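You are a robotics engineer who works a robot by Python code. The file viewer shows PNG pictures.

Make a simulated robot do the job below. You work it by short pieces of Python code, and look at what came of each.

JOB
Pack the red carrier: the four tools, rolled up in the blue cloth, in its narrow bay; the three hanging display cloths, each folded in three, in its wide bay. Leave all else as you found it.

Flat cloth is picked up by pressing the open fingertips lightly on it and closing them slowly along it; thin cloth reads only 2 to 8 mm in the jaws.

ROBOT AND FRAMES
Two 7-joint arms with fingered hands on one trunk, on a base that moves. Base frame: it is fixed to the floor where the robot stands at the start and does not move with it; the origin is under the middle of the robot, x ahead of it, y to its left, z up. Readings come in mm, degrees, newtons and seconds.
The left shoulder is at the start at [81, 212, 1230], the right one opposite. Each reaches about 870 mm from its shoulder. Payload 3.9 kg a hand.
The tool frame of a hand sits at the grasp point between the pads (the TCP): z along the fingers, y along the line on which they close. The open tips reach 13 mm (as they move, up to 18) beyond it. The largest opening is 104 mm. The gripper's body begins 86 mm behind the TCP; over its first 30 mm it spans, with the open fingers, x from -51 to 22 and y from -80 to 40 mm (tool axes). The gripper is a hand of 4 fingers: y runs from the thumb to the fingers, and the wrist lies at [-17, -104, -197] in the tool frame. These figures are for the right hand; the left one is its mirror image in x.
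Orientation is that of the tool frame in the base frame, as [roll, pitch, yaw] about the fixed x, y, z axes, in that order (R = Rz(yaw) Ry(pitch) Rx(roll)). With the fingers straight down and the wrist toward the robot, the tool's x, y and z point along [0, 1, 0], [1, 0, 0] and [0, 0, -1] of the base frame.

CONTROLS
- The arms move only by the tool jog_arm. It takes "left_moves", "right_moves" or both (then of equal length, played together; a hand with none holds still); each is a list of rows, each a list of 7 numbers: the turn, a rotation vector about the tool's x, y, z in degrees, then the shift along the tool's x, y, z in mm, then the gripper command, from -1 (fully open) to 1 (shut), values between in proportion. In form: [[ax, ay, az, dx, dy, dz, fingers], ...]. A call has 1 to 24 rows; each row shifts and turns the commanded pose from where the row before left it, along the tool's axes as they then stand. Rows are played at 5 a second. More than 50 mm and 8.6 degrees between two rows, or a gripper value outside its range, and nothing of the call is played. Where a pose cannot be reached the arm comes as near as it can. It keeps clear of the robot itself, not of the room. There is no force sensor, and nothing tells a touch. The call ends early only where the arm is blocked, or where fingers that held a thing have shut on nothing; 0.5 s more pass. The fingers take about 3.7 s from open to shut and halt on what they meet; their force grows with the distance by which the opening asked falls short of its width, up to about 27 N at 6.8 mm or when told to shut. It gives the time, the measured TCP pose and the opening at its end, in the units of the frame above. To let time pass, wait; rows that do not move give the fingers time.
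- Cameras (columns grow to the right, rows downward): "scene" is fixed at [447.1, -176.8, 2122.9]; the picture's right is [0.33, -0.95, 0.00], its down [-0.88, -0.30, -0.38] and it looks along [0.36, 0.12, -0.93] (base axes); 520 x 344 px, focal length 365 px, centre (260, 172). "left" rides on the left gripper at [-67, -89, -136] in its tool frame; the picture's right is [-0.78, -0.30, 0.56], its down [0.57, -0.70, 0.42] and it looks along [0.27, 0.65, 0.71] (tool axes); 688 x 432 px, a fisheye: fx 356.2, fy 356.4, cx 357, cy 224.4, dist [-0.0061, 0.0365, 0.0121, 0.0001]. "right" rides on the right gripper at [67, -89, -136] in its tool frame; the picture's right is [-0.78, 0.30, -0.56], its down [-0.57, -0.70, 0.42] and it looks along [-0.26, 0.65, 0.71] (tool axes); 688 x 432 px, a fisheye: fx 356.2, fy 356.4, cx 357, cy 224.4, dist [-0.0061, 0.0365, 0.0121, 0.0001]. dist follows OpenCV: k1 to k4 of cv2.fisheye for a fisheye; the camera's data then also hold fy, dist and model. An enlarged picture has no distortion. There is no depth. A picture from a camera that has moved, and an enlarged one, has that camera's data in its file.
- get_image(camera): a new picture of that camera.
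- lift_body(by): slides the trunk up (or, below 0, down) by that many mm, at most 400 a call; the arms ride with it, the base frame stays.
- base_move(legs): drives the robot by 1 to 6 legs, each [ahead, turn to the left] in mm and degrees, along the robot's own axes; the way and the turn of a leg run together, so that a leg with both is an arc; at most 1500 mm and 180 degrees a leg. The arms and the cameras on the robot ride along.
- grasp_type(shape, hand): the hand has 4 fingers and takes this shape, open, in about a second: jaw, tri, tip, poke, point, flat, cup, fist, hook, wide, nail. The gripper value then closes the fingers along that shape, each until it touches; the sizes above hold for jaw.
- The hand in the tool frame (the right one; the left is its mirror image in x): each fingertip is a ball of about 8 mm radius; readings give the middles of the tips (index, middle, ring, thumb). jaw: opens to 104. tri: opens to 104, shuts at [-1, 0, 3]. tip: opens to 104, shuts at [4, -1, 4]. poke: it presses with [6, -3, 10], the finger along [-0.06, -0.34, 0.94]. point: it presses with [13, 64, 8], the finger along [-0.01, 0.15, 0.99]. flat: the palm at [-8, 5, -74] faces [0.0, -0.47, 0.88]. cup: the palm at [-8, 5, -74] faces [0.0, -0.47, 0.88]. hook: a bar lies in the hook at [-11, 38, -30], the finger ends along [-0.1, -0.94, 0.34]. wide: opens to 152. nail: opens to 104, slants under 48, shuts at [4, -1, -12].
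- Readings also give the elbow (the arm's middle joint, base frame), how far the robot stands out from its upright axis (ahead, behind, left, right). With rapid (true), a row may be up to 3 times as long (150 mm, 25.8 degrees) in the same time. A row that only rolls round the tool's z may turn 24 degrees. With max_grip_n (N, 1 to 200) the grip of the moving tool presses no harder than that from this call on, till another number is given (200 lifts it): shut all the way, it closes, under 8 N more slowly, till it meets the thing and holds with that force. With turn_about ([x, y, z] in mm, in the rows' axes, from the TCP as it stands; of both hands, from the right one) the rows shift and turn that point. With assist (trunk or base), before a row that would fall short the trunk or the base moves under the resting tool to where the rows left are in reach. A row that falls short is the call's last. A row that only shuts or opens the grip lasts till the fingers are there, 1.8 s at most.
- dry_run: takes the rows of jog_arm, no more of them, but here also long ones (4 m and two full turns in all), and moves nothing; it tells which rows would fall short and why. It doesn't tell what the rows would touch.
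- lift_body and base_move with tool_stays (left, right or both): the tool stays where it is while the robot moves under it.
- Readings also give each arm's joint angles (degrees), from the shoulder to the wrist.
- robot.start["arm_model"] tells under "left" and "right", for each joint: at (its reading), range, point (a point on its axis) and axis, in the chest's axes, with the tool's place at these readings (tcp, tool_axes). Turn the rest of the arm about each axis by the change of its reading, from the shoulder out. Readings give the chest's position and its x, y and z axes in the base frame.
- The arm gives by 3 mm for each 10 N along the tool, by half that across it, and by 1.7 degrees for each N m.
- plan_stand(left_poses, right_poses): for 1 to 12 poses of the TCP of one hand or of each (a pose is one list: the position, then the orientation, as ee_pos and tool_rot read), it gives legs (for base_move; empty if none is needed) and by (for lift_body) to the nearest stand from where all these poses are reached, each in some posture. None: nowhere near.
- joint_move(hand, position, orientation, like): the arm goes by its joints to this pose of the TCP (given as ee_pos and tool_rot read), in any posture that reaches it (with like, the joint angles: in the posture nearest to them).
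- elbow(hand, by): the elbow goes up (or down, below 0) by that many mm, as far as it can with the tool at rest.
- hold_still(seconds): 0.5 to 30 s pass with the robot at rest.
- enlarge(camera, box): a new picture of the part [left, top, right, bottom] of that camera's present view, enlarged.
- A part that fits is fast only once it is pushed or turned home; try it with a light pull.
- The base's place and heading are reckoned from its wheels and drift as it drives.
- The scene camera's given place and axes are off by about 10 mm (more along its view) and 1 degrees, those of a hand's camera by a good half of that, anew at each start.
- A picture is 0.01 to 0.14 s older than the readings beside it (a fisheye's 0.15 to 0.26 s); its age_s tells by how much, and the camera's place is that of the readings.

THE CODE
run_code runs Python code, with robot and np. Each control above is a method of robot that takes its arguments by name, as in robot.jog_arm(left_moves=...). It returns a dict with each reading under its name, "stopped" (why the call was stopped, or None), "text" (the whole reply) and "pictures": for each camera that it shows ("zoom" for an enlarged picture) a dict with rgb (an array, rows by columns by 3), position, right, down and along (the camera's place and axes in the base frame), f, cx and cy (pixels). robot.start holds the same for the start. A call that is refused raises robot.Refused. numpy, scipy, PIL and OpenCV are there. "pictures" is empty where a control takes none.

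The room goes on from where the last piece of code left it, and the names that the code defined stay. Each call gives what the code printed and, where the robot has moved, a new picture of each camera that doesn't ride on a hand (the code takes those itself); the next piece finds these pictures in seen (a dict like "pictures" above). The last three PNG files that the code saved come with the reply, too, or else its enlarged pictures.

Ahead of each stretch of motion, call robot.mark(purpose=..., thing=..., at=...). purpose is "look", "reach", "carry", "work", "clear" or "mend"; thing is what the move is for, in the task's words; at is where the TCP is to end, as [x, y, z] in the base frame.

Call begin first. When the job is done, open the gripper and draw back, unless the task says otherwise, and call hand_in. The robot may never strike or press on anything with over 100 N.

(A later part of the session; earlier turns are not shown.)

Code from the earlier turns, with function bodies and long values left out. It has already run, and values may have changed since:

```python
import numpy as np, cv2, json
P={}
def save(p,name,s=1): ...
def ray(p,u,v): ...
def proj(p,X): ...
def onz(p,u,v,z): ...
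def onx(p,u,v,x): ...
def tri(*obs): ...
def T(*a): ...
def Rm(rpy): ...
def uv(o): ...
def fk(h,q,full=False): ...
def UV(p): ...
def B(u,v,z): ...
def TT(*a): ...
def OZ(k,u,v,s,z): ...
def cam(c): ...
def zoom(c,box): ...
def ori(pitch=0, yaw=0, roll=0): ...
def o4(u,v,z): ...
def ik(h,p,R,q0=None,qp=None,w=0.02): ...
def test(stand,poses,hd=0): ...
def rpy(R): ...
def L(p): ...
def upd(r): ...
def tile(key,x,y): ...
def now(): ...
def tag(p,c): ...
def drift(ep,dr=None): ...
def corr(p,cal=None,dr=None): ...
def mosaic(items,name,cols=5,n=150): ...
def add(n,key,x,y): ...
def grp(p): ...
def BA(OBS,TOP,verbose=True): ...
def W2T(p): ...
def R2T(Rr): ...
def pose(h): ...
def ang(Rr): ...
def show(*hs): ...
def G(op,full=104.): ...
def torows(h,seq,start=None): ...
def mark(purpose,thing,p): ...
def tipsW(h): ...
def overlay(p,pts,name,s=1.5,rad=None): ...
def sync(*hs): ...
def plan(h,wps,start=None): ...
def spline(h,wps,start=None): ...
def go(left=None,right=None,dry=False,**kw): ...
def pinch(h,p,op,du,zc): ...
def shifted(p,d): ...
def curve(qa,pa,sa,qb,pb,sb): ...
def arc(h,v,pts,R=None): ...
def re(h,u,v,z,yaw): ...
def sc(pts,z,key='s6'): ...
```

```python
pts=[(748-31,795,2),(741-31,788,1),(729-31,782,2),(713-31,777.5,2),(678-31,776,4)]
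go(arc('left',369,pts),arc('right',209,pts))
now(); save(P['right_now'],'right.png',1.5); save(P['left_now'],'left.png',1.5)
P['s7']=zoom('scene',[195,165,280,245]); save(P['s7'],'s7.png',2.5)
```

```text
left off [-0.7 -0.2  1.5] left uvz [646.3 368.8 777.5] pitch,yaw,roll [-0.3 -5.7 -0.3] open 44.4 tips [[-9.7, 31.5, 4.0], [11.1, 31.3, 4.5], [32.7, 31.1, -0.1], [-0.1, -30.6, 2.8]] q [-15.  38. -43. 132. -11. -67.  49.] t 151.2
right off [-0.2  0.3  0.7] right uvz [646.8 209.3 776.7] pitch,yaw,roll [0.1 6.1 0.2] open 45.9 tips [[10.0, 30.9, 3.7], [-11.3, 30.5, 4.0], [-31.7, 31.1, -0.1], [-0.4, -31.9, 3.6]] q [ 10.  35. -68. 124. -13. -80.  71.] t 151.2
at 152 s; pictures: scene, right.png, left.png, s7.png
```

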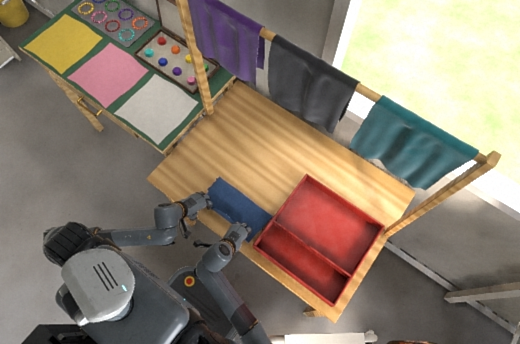

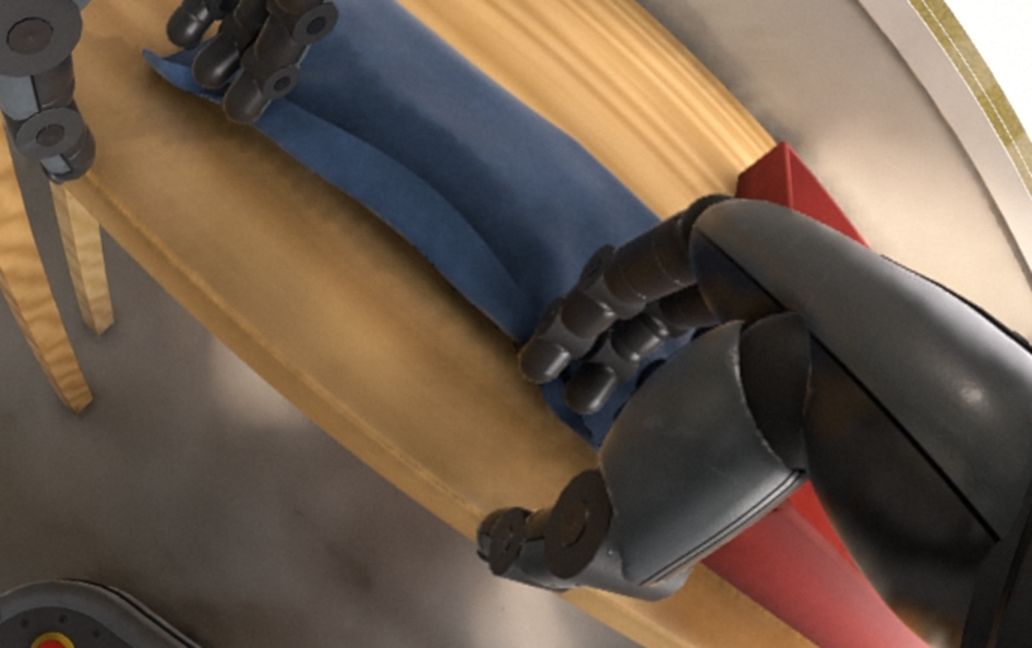

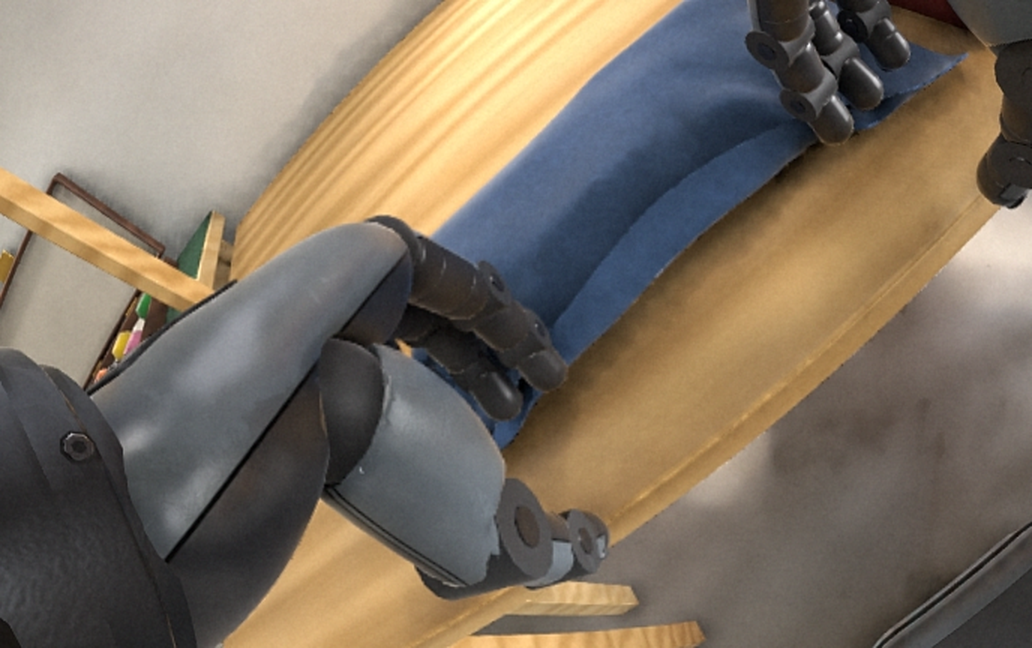

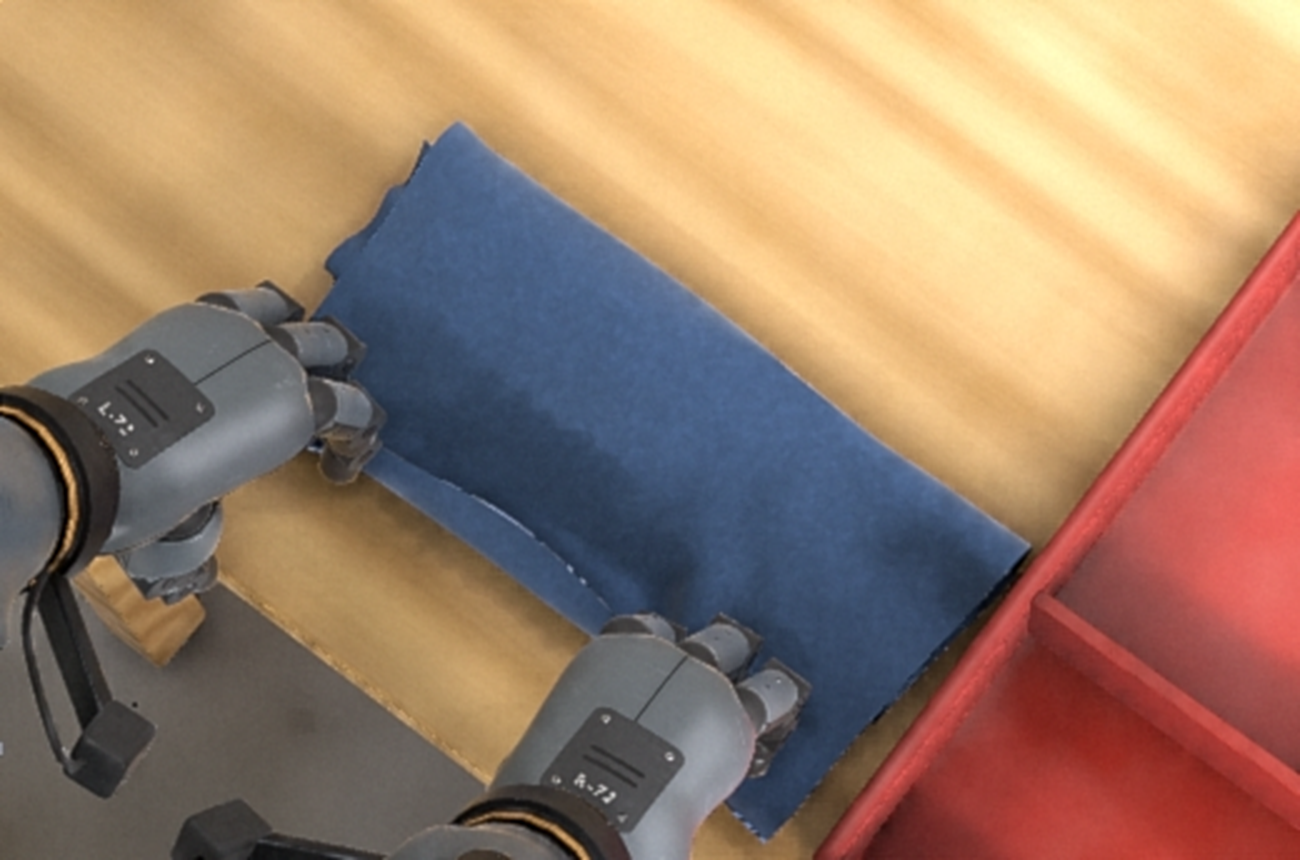

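```python
print([OZ('s7',u,v,2.5,z) for u,v,z in [(328,270,768),(425,143,765),(458,122,772),(1030,545,772),(878,718,768),(765,840,762),(480,553,763)]])
sl=spline('left',[((626,369,776),None,None,3),((635,385,810),None,None,2),((700,470,850),ori(0,-40),None,6)])
sr=spline('right',[((626,209,776),None,None,3),((635,215,810),None,None,2),((745,265,850),ori(0,3),G(95),6)])
go(sl,sr,dry=True)
go(sl,sr)
now(); save(P['right_now'],'right.png',1.5); save(P['left_now'],'left.png',1.5)
```

```text
[array([730.4, 416.3, 768. ]), array([790.7, 420.3, 765. ]), array([802.9, 413.5, 772. ]), array([799.3, 149.3, 772. ]), array([718.1, 155.9, 768. ]), array([661.4, 162.5, 762. ]), array([681.7, 306. , 763. ])]
left 11 rows; max step 23.4 5.7
right 11 rows; max step 29.6 0.5
every row is in reach
left fingertips at the last pose, as now bent (base frame): [[822.0, 201.0, 846.0], [840.0, 212.0, 846.0], [857.0, 223.0, 850.0], [797.0, 259.0, 848.0]]
right fingertips at the last pose, as now bent (base frame): [[826.0, 25.0, 846.0], [820.0, 5.0, 846.0], [815.0, -15.0, 850.0], [762.0, 32.0, 847.0]]
left off [0.3 0.2 1.3] left uvz [700.3 470.2 851.3] pitch,yaw,roll [ -0.3 -40.   -0.4] open 44.4 tips [[-9.7, 31.5, 4.0], [11.1, 31.3, 4.5], [32.7, 31.1, -0.1], [-0.1, -30.6, 2.8]] q [ -9.  71. -18. 134.  55. -48.   6.] t 154.4
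right off [ 0.  -0.2  0.6] right uvz [745.  264.8 850.6] pitch,yaw,roll [-0.   3.1  0.1] open 93.6 tips [[11.8, 53.6, 5.0], [-10.9, 54.2, 4.1], [-34.1, 55.0, 1.3], [0.6, -55.8, 2.0]] q [ 26.  20. -59. 112.  -1. -91.  66.] t 154.4
at 154 s; pictures: scene, right.png, left.png
```

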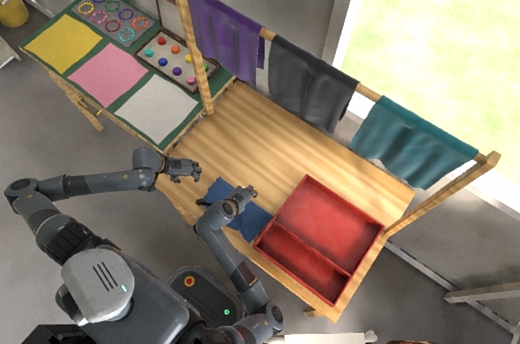

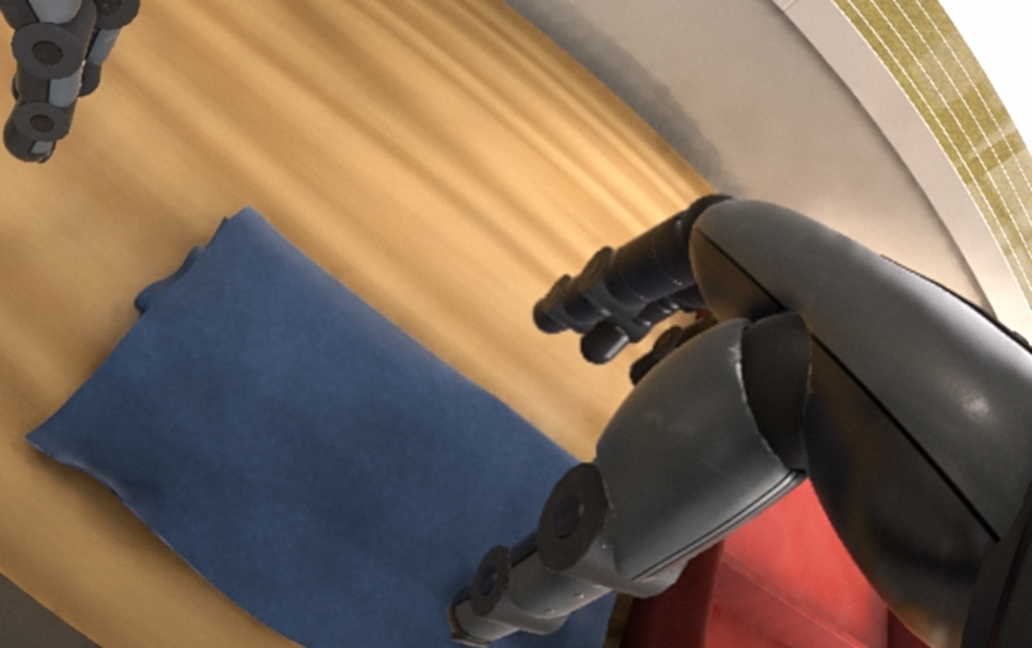

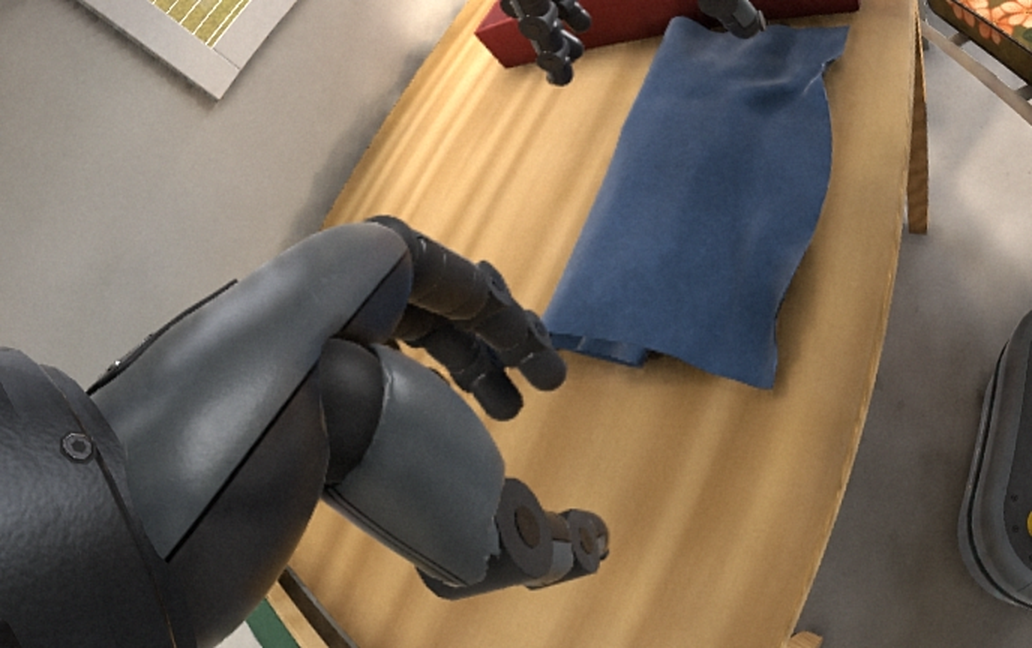

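```python
P['l41']=zoom('left',[350,190,450,280]); save(P['l41'],'l41.png',1.5)
P['l42']=zoom('left',[340,0,600,280]); save(P['l42'],'l42.png',1.5)
P['s7']=zoom('scene',[195,165,280,245]); save(P['s7'],'s7.png',2.5)
print([OZ('left_now',u,v,1.5,z) for u,v,z in [(773,389,762),(848,27,762),(830,160,762),(641,365,762),(550,335,768),(620,135,775),(676,17,772)]])
print([OZ('right_now',u,v,1.5,z) for u,v,z in [(26,437,762),(137,305,765),(248,206,772),(500,398,775)]])
```

```text
[array([658.9, 406. , 762. ]), array([662.7, 146.1, 762. ]), array([659.7, 270.5, 762. ]), array([729.6, 410. , 762. ]), array([789.6, 407.4, 768. ]), array([799.1, 261.8, 775. ]), array([801. , 123.1, 772. ])]
[array([660.5, 414.3, 762. ]), array([729.9, 417.8, 765. ]), array([800.7, 414.7, 772. ]), array([800.1, 260. , 775. ])]
at 154 s; pictures: l41.png, l42.png, s7.png
```

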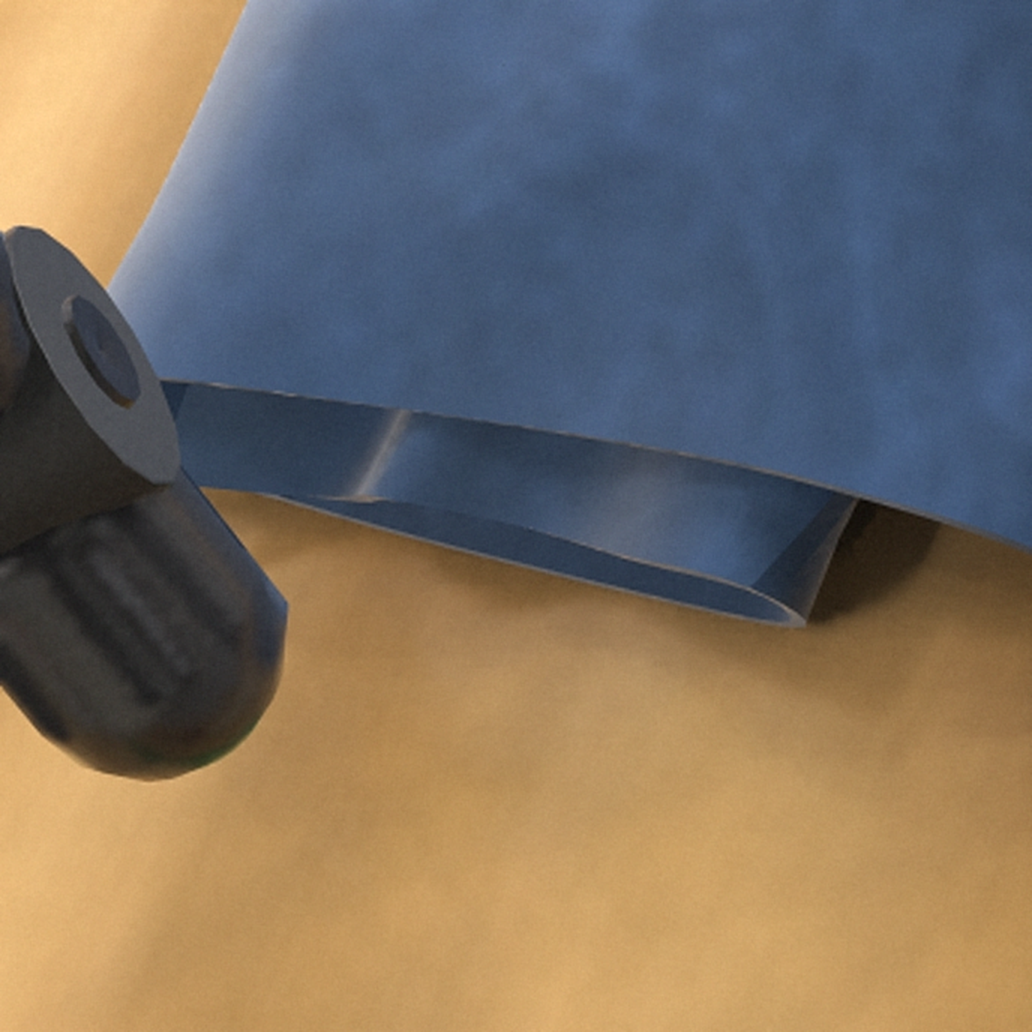

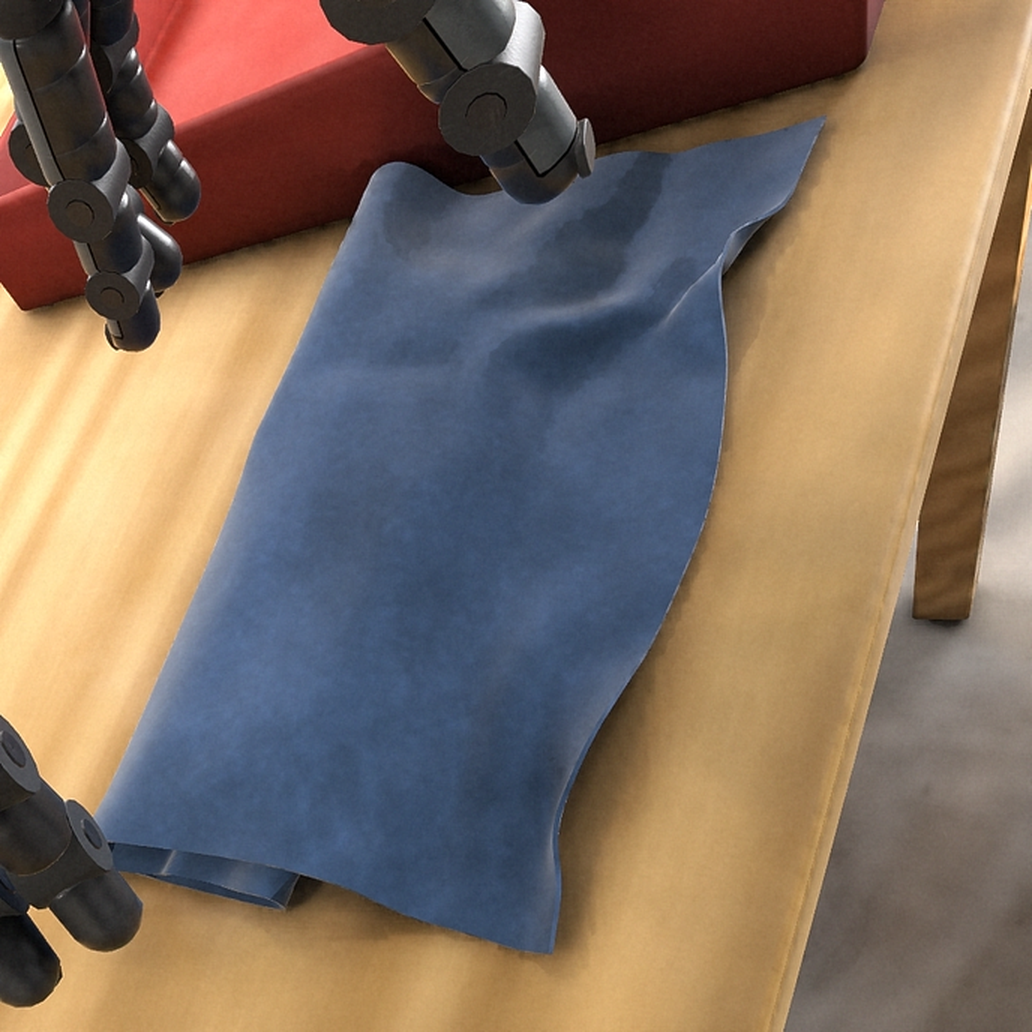

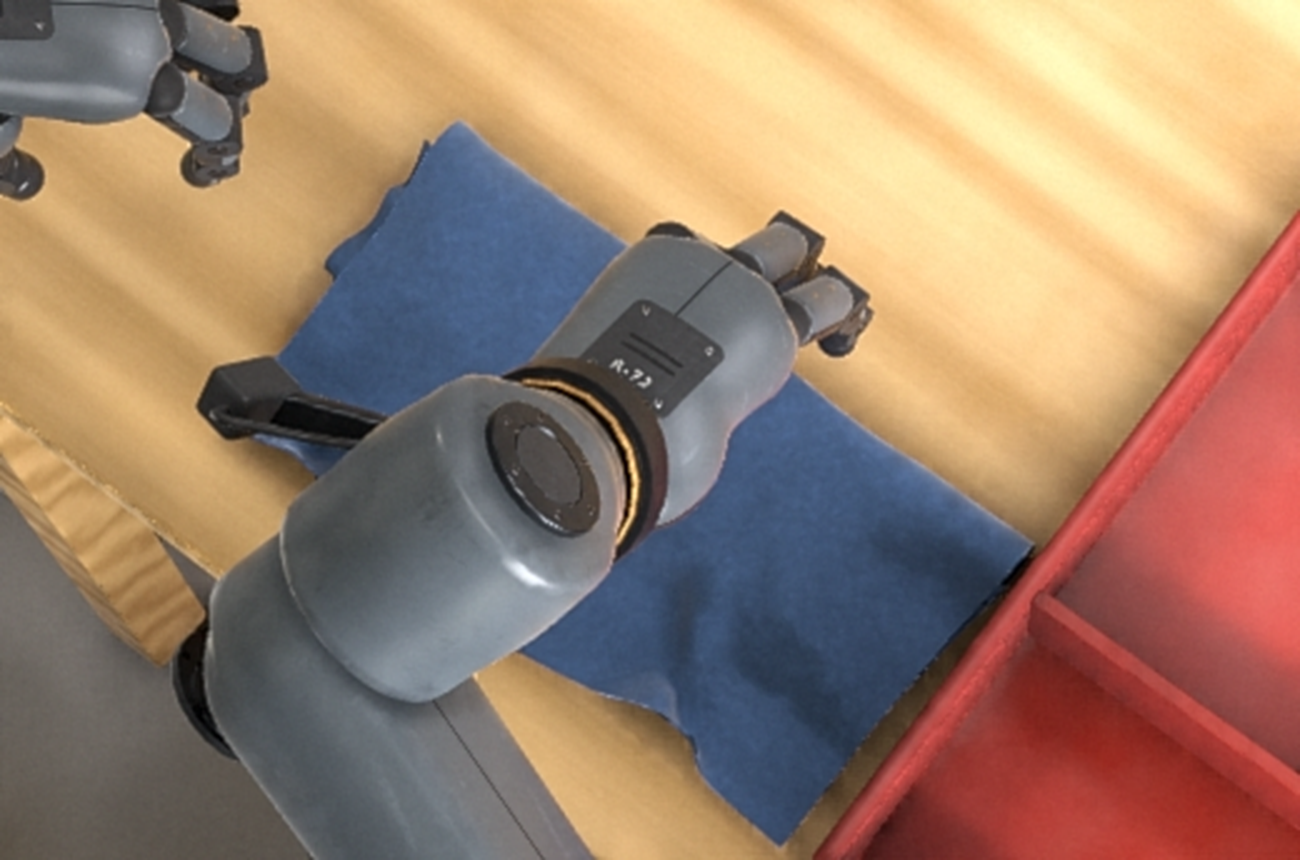

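```python
mark('reach','the rolled tools',(770,292,773))
go(right=spline('right',[((767,290,800),ori(-1.5,0),G(78),4),((767,292,773),None,None,4)]))
now(); save(P['left_now'],'left0.png',1.5)
go(right=plan('right',[((773,292,773),None,G(56),4,1),((773,292,773),None,1.0,1),(None,None,None,4)]),max_grip_n=20)
now(); save(P['right_now'],'right.png',1.5); save(P['left_now'],'left.png',1.5)
```

```text
right off [0.6 0.2 0.5] right uvz [767.6 292.2 773.5] pitch,yaw,roll [-1.3  0.3  0.2] open 81.0 tips [[11.1, 48.0, 4.6], [-10.7, 46.8, 3.9], [-33.4, 46.9, 0.1], [1.2, -47.4, 3.1]] q [ 27.  13. -62.  95.  -4. -81.  71.] t 156.4
right off [0.5 0.1 0. ] right uvz [773.5 292.1 773. ] pitch,yaw,roll [-1.3  0.2  0.2] open 59.6 tips [[10.1, 38.1, 3.5], [-11.1, 38.5, 4.7], [-33.1, 40.9, 0.4], [-0.4, -38.8, 3.4]] q [ 28.  13. -62.  94.  -3. -80.  71.] t 158.6
at 159 s; pictures: scene, left0.png, right.png, left.png
```

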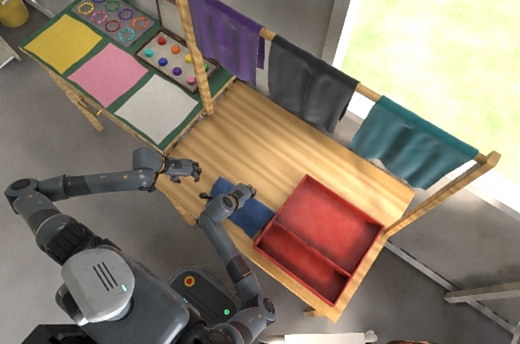

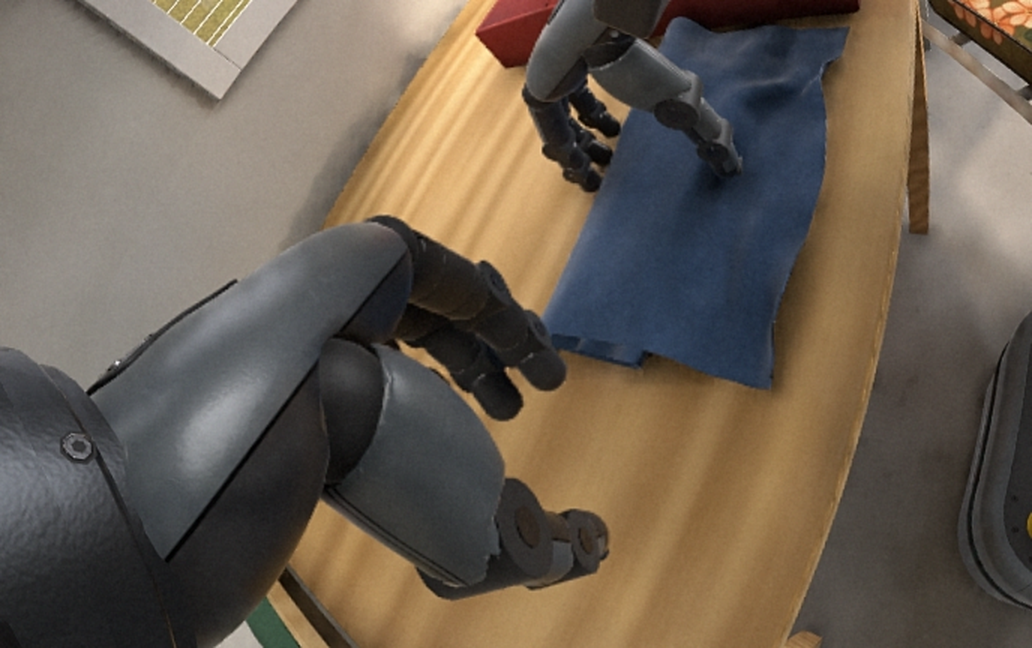

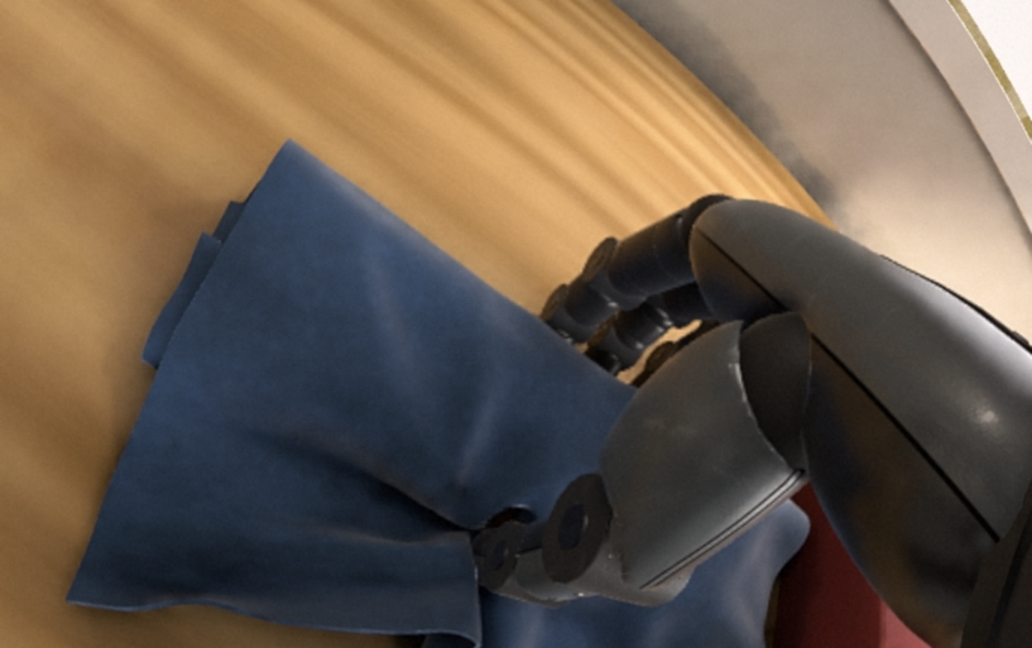

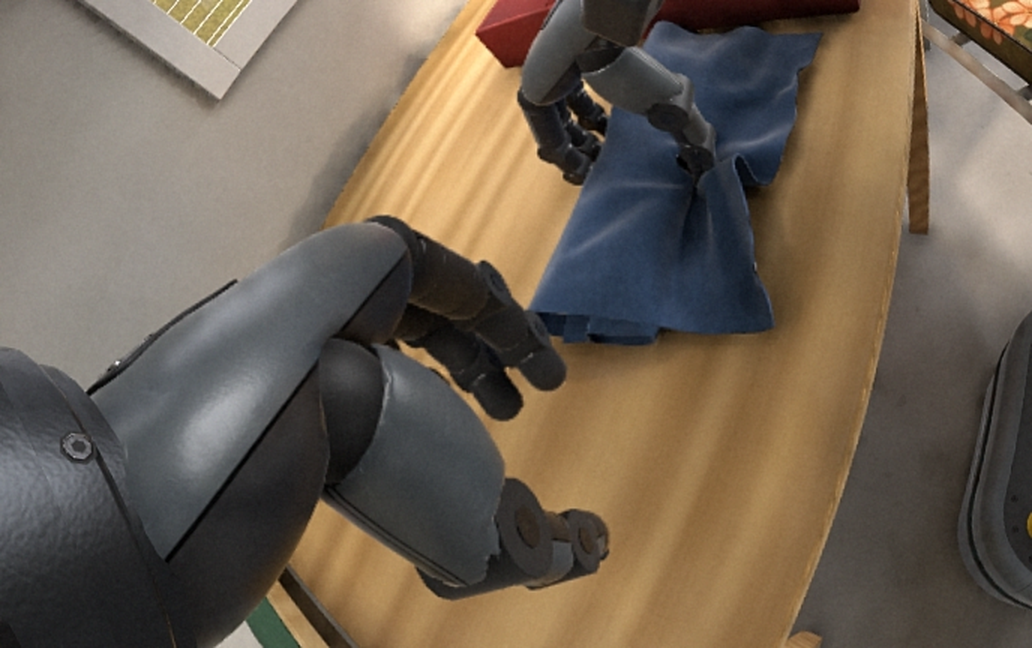

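```python
P['l43']=zoom('left',[340,30,560,240]); save(P['l43'],'l43.png',1.5)
P['r43']=zoom('right',[250,270,420,432]); save(P['r43'],'r43.png',1.5)
```

```text
at 164 s; pictures: l43.png, r43.png
```

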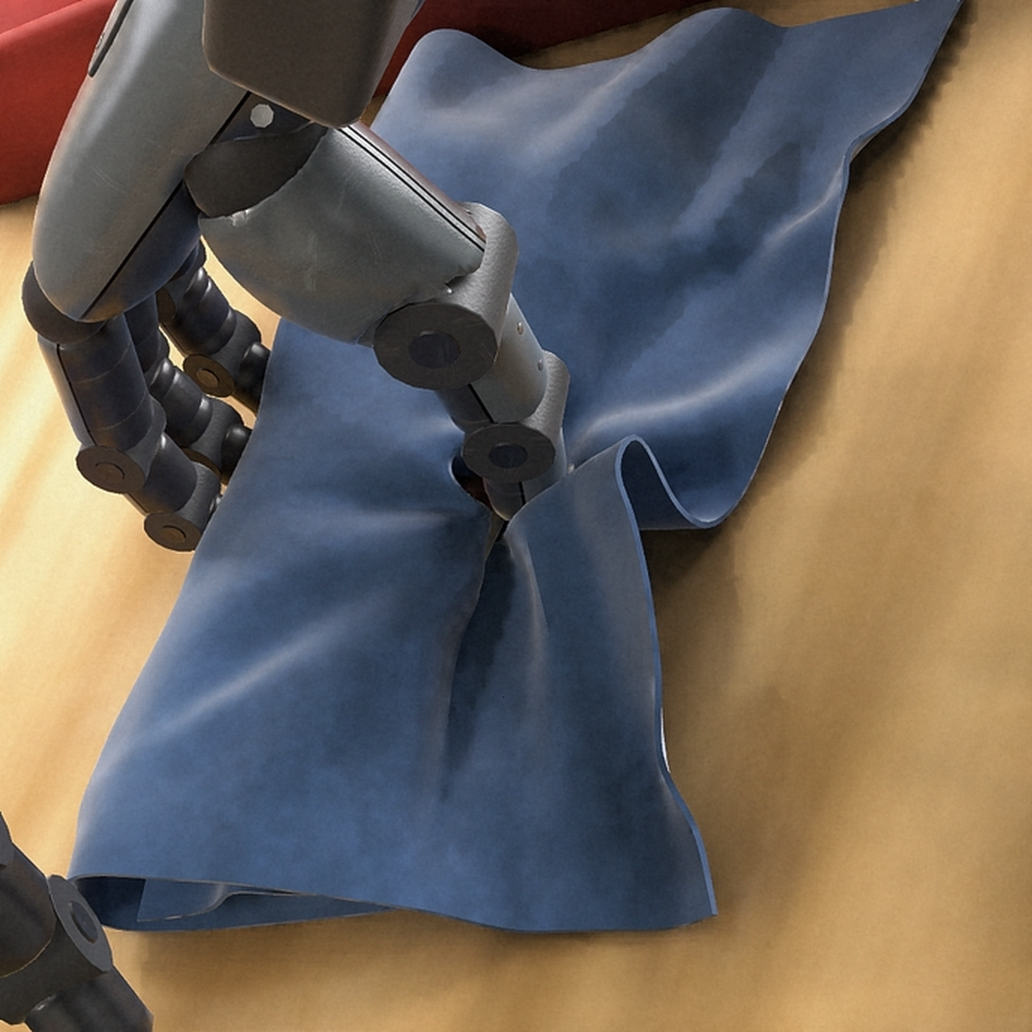

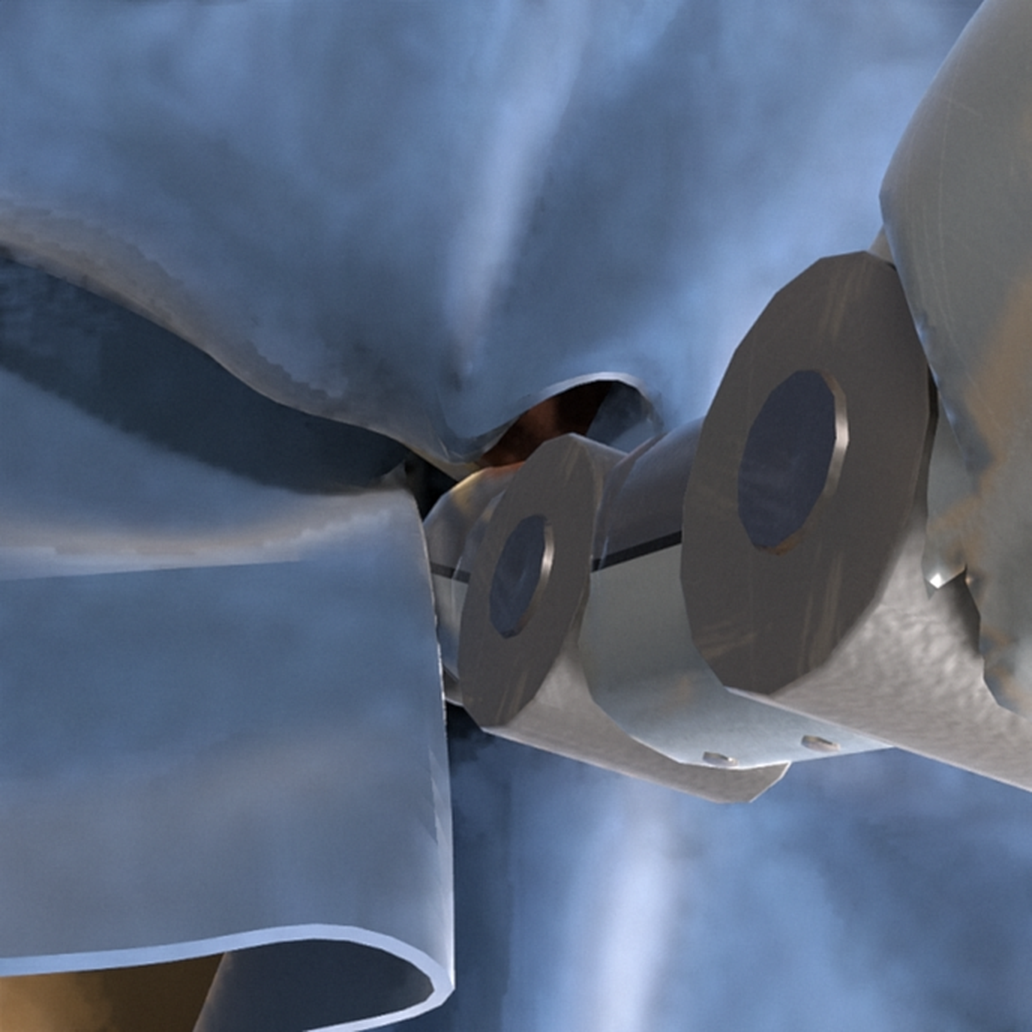

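```python
mark('carry','the rolled tools',(720,-30,803))
go(right=plan('right',[((773,292,803),None,None,6)]),max_grip_n=12)
now(); save(P['right_now'],'right.png',1.5); save(P['left_now'],'left.png',1.5)
P['l43']=zoom('left',[340,0,580,250]); save(P['l43'],'l43.png',1.5)
```

```text
right off [ 0.8  0.4 -0.5] right uvz [773.8 292.4 802.5] pitch,yaw,roll [-1.4  0.2  0.2] open 59.6 tips [[10.1, 36.9, 4.8], [-11.7, 36.4, 3.8], [-33.1, 40.9, 0.4], [-1.9, -39.7, 2.6]] q [ 29.  14. -60.  98.  -2. -85.  70.] t 165.2
at 166 s; pictures: scene, right.png, left.png, l43.png
```

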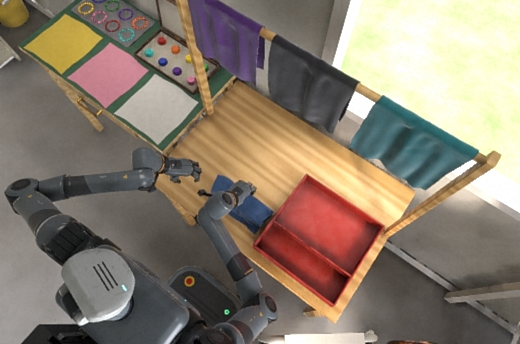

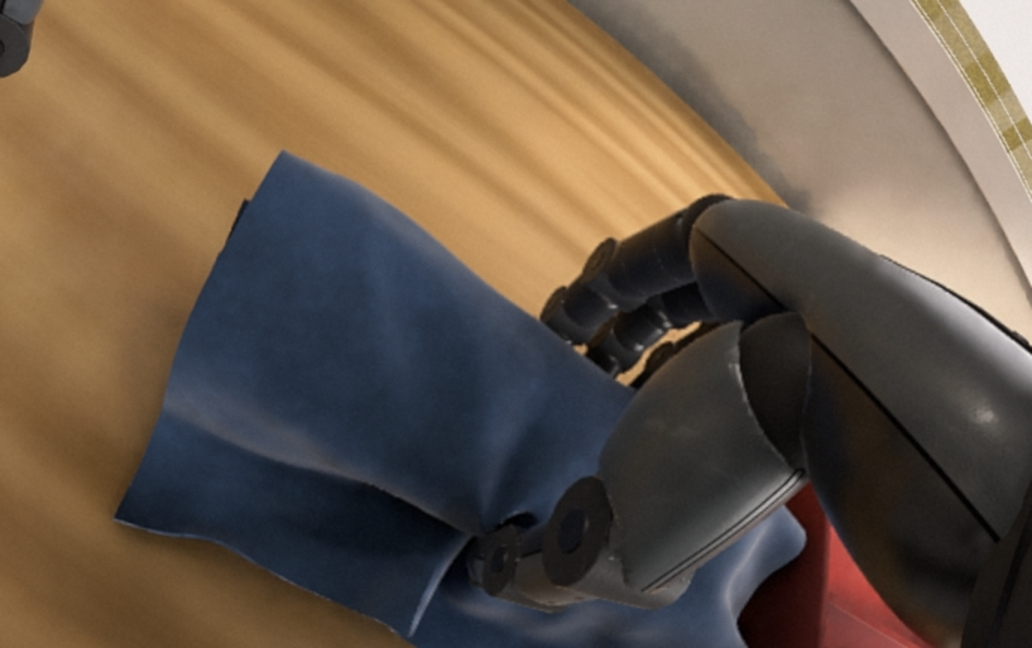

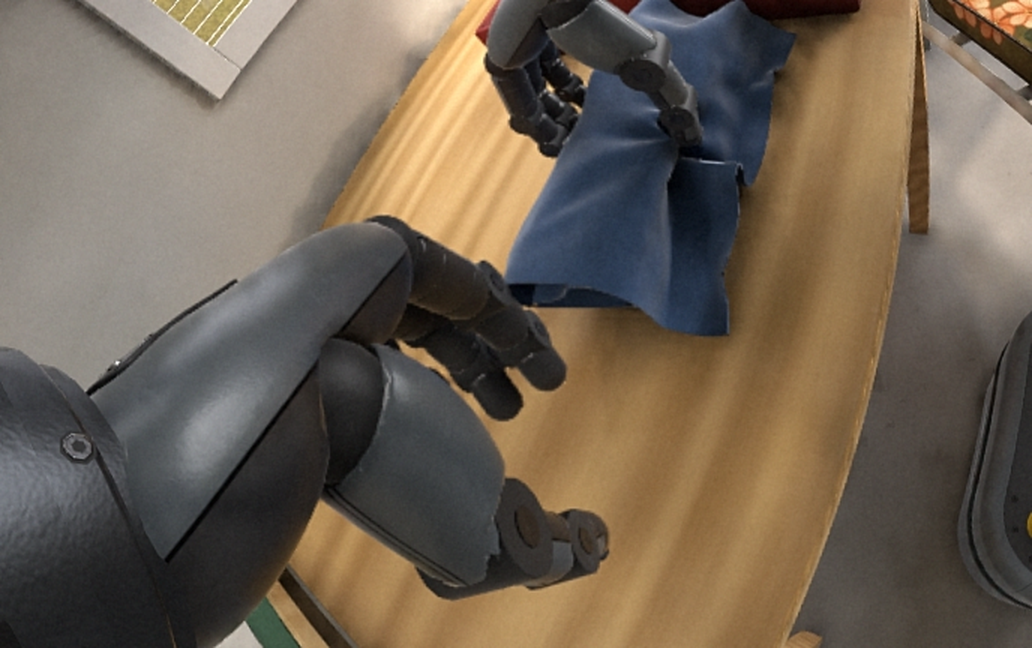

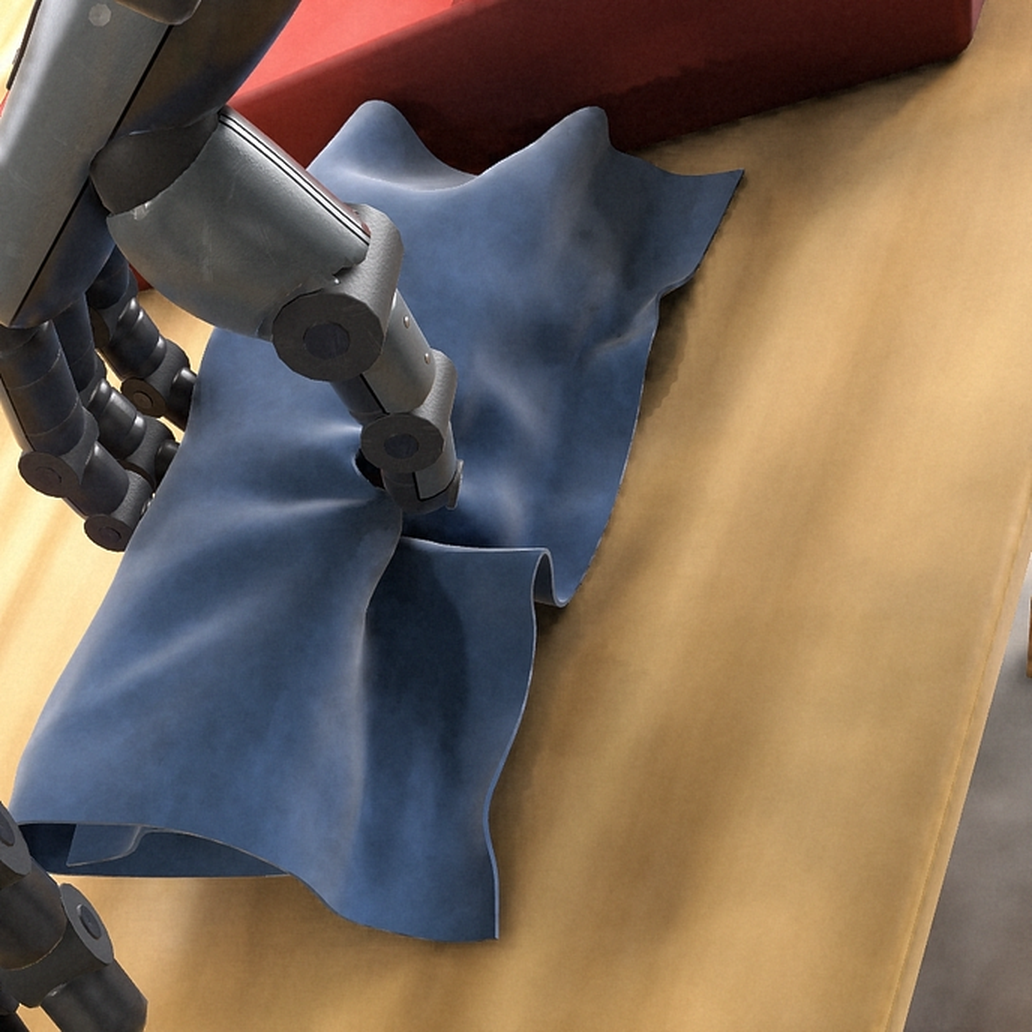

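```python
go(right=spline('right',[((785,288,850),ori(10,0),None,5),((810,260,895),ori(25,0),None,5)]))
now(); save(P['right_now'],'right.png',1.5); save(P['left_now'],'left.png',1.5)
P['l43']=zoom('left',[200,0,480,200]); save(P['l43'],'l43.png',1.5)
```

```text
right off [ 0.5  0.5 -0.4] right uvz [810.5 260.5 894.6] pitch,yaw,roll [25.   0.1  0. ] open 58.1 tips [[10.3, 36.1, 3.9], [-11.7, 36.4, 3.8], [-33.1, 40.9, 0.4], [-0.8, -39.4, 3.5]] q [ 29.  23. -64. 108. -24. -80.  77.] t 170.0
at 170 s; pictures: scene, right.png, left.png, l43.png
```

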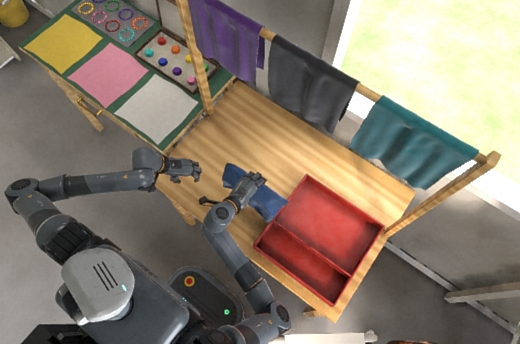

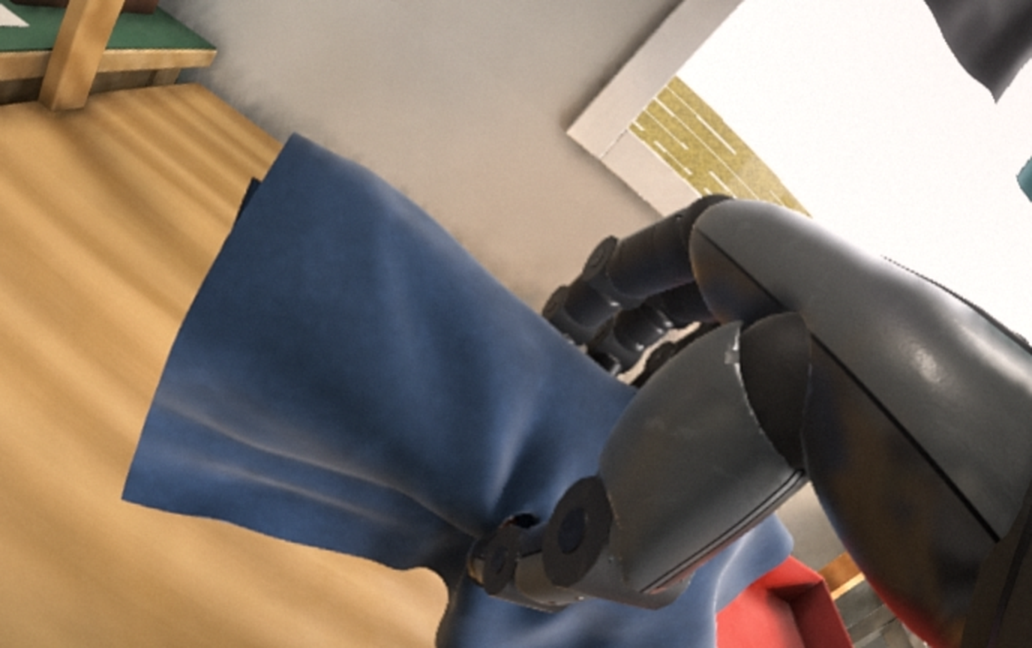

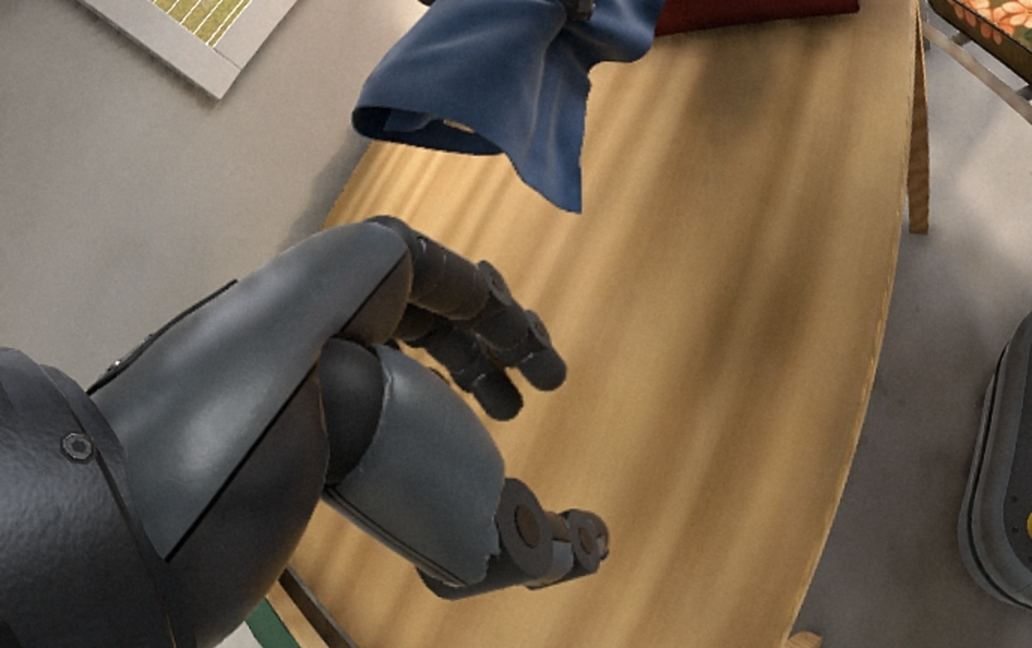

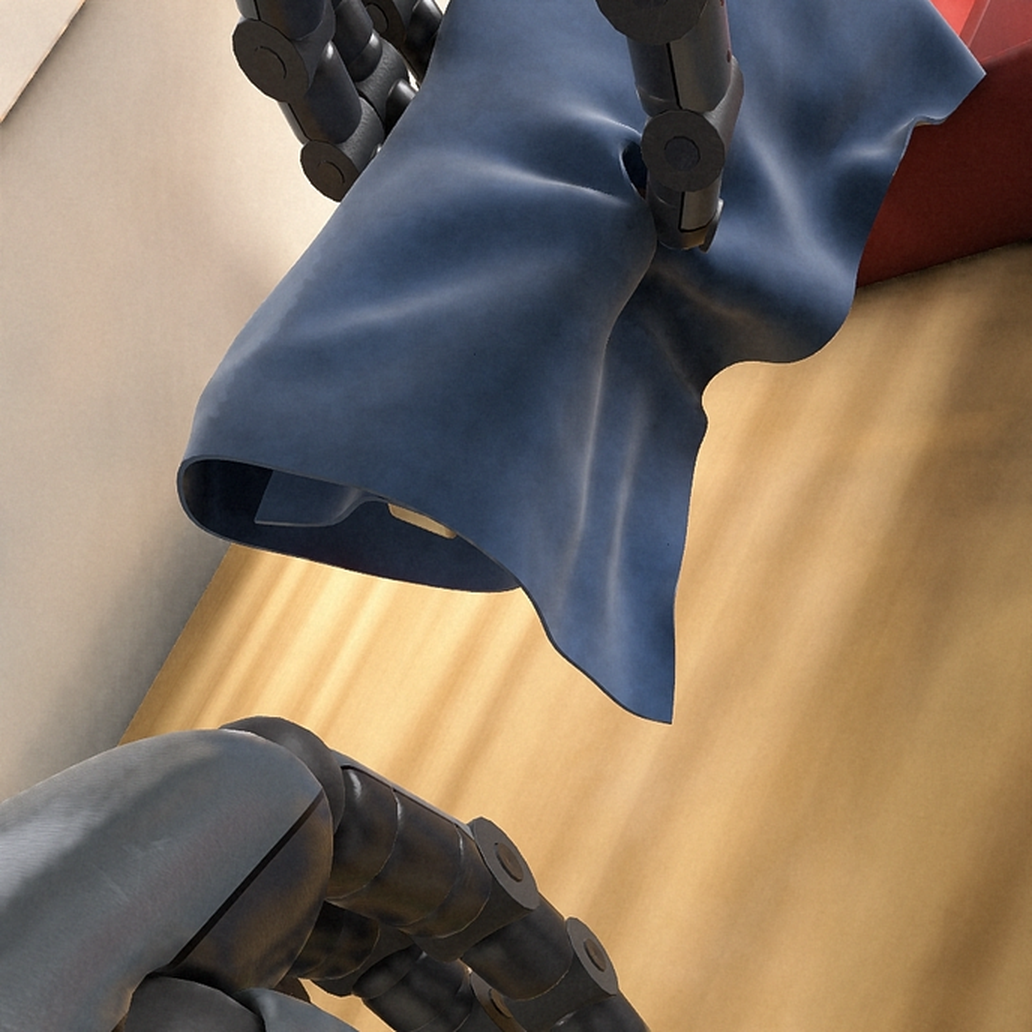

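```python
qL=shifted(P['left_now'],(0,8,0)); qR=corr(P['right_now'])
def T2(a,b,s=1.5):
    x,e=tri((qL,*((np.array(a)+.5)/s-.5)),(qR,*((np.array(b)+.5)/s-.5))); return UV(x).round(1),e
print('tail corner',T2((581,212),(122,497)),'inner corner',T2((385,131),(253,178)),'far top',T2((356,108),(295,133)))
P['s7']=zoom('scene',[205,150,305,240]); save(P['s7'],'s7.png',2.5)
```

```text
tail corner (array([764.8, 362.2, 813.8]), [0.7, 0.7]) inner corner (array([815.9, 378.4, 905.4]), [1.1, 1.1]) far top (array([822.9, 376. , 921.7]), [0.9, 0.9])
at 170 s; pictures: s7.png
```

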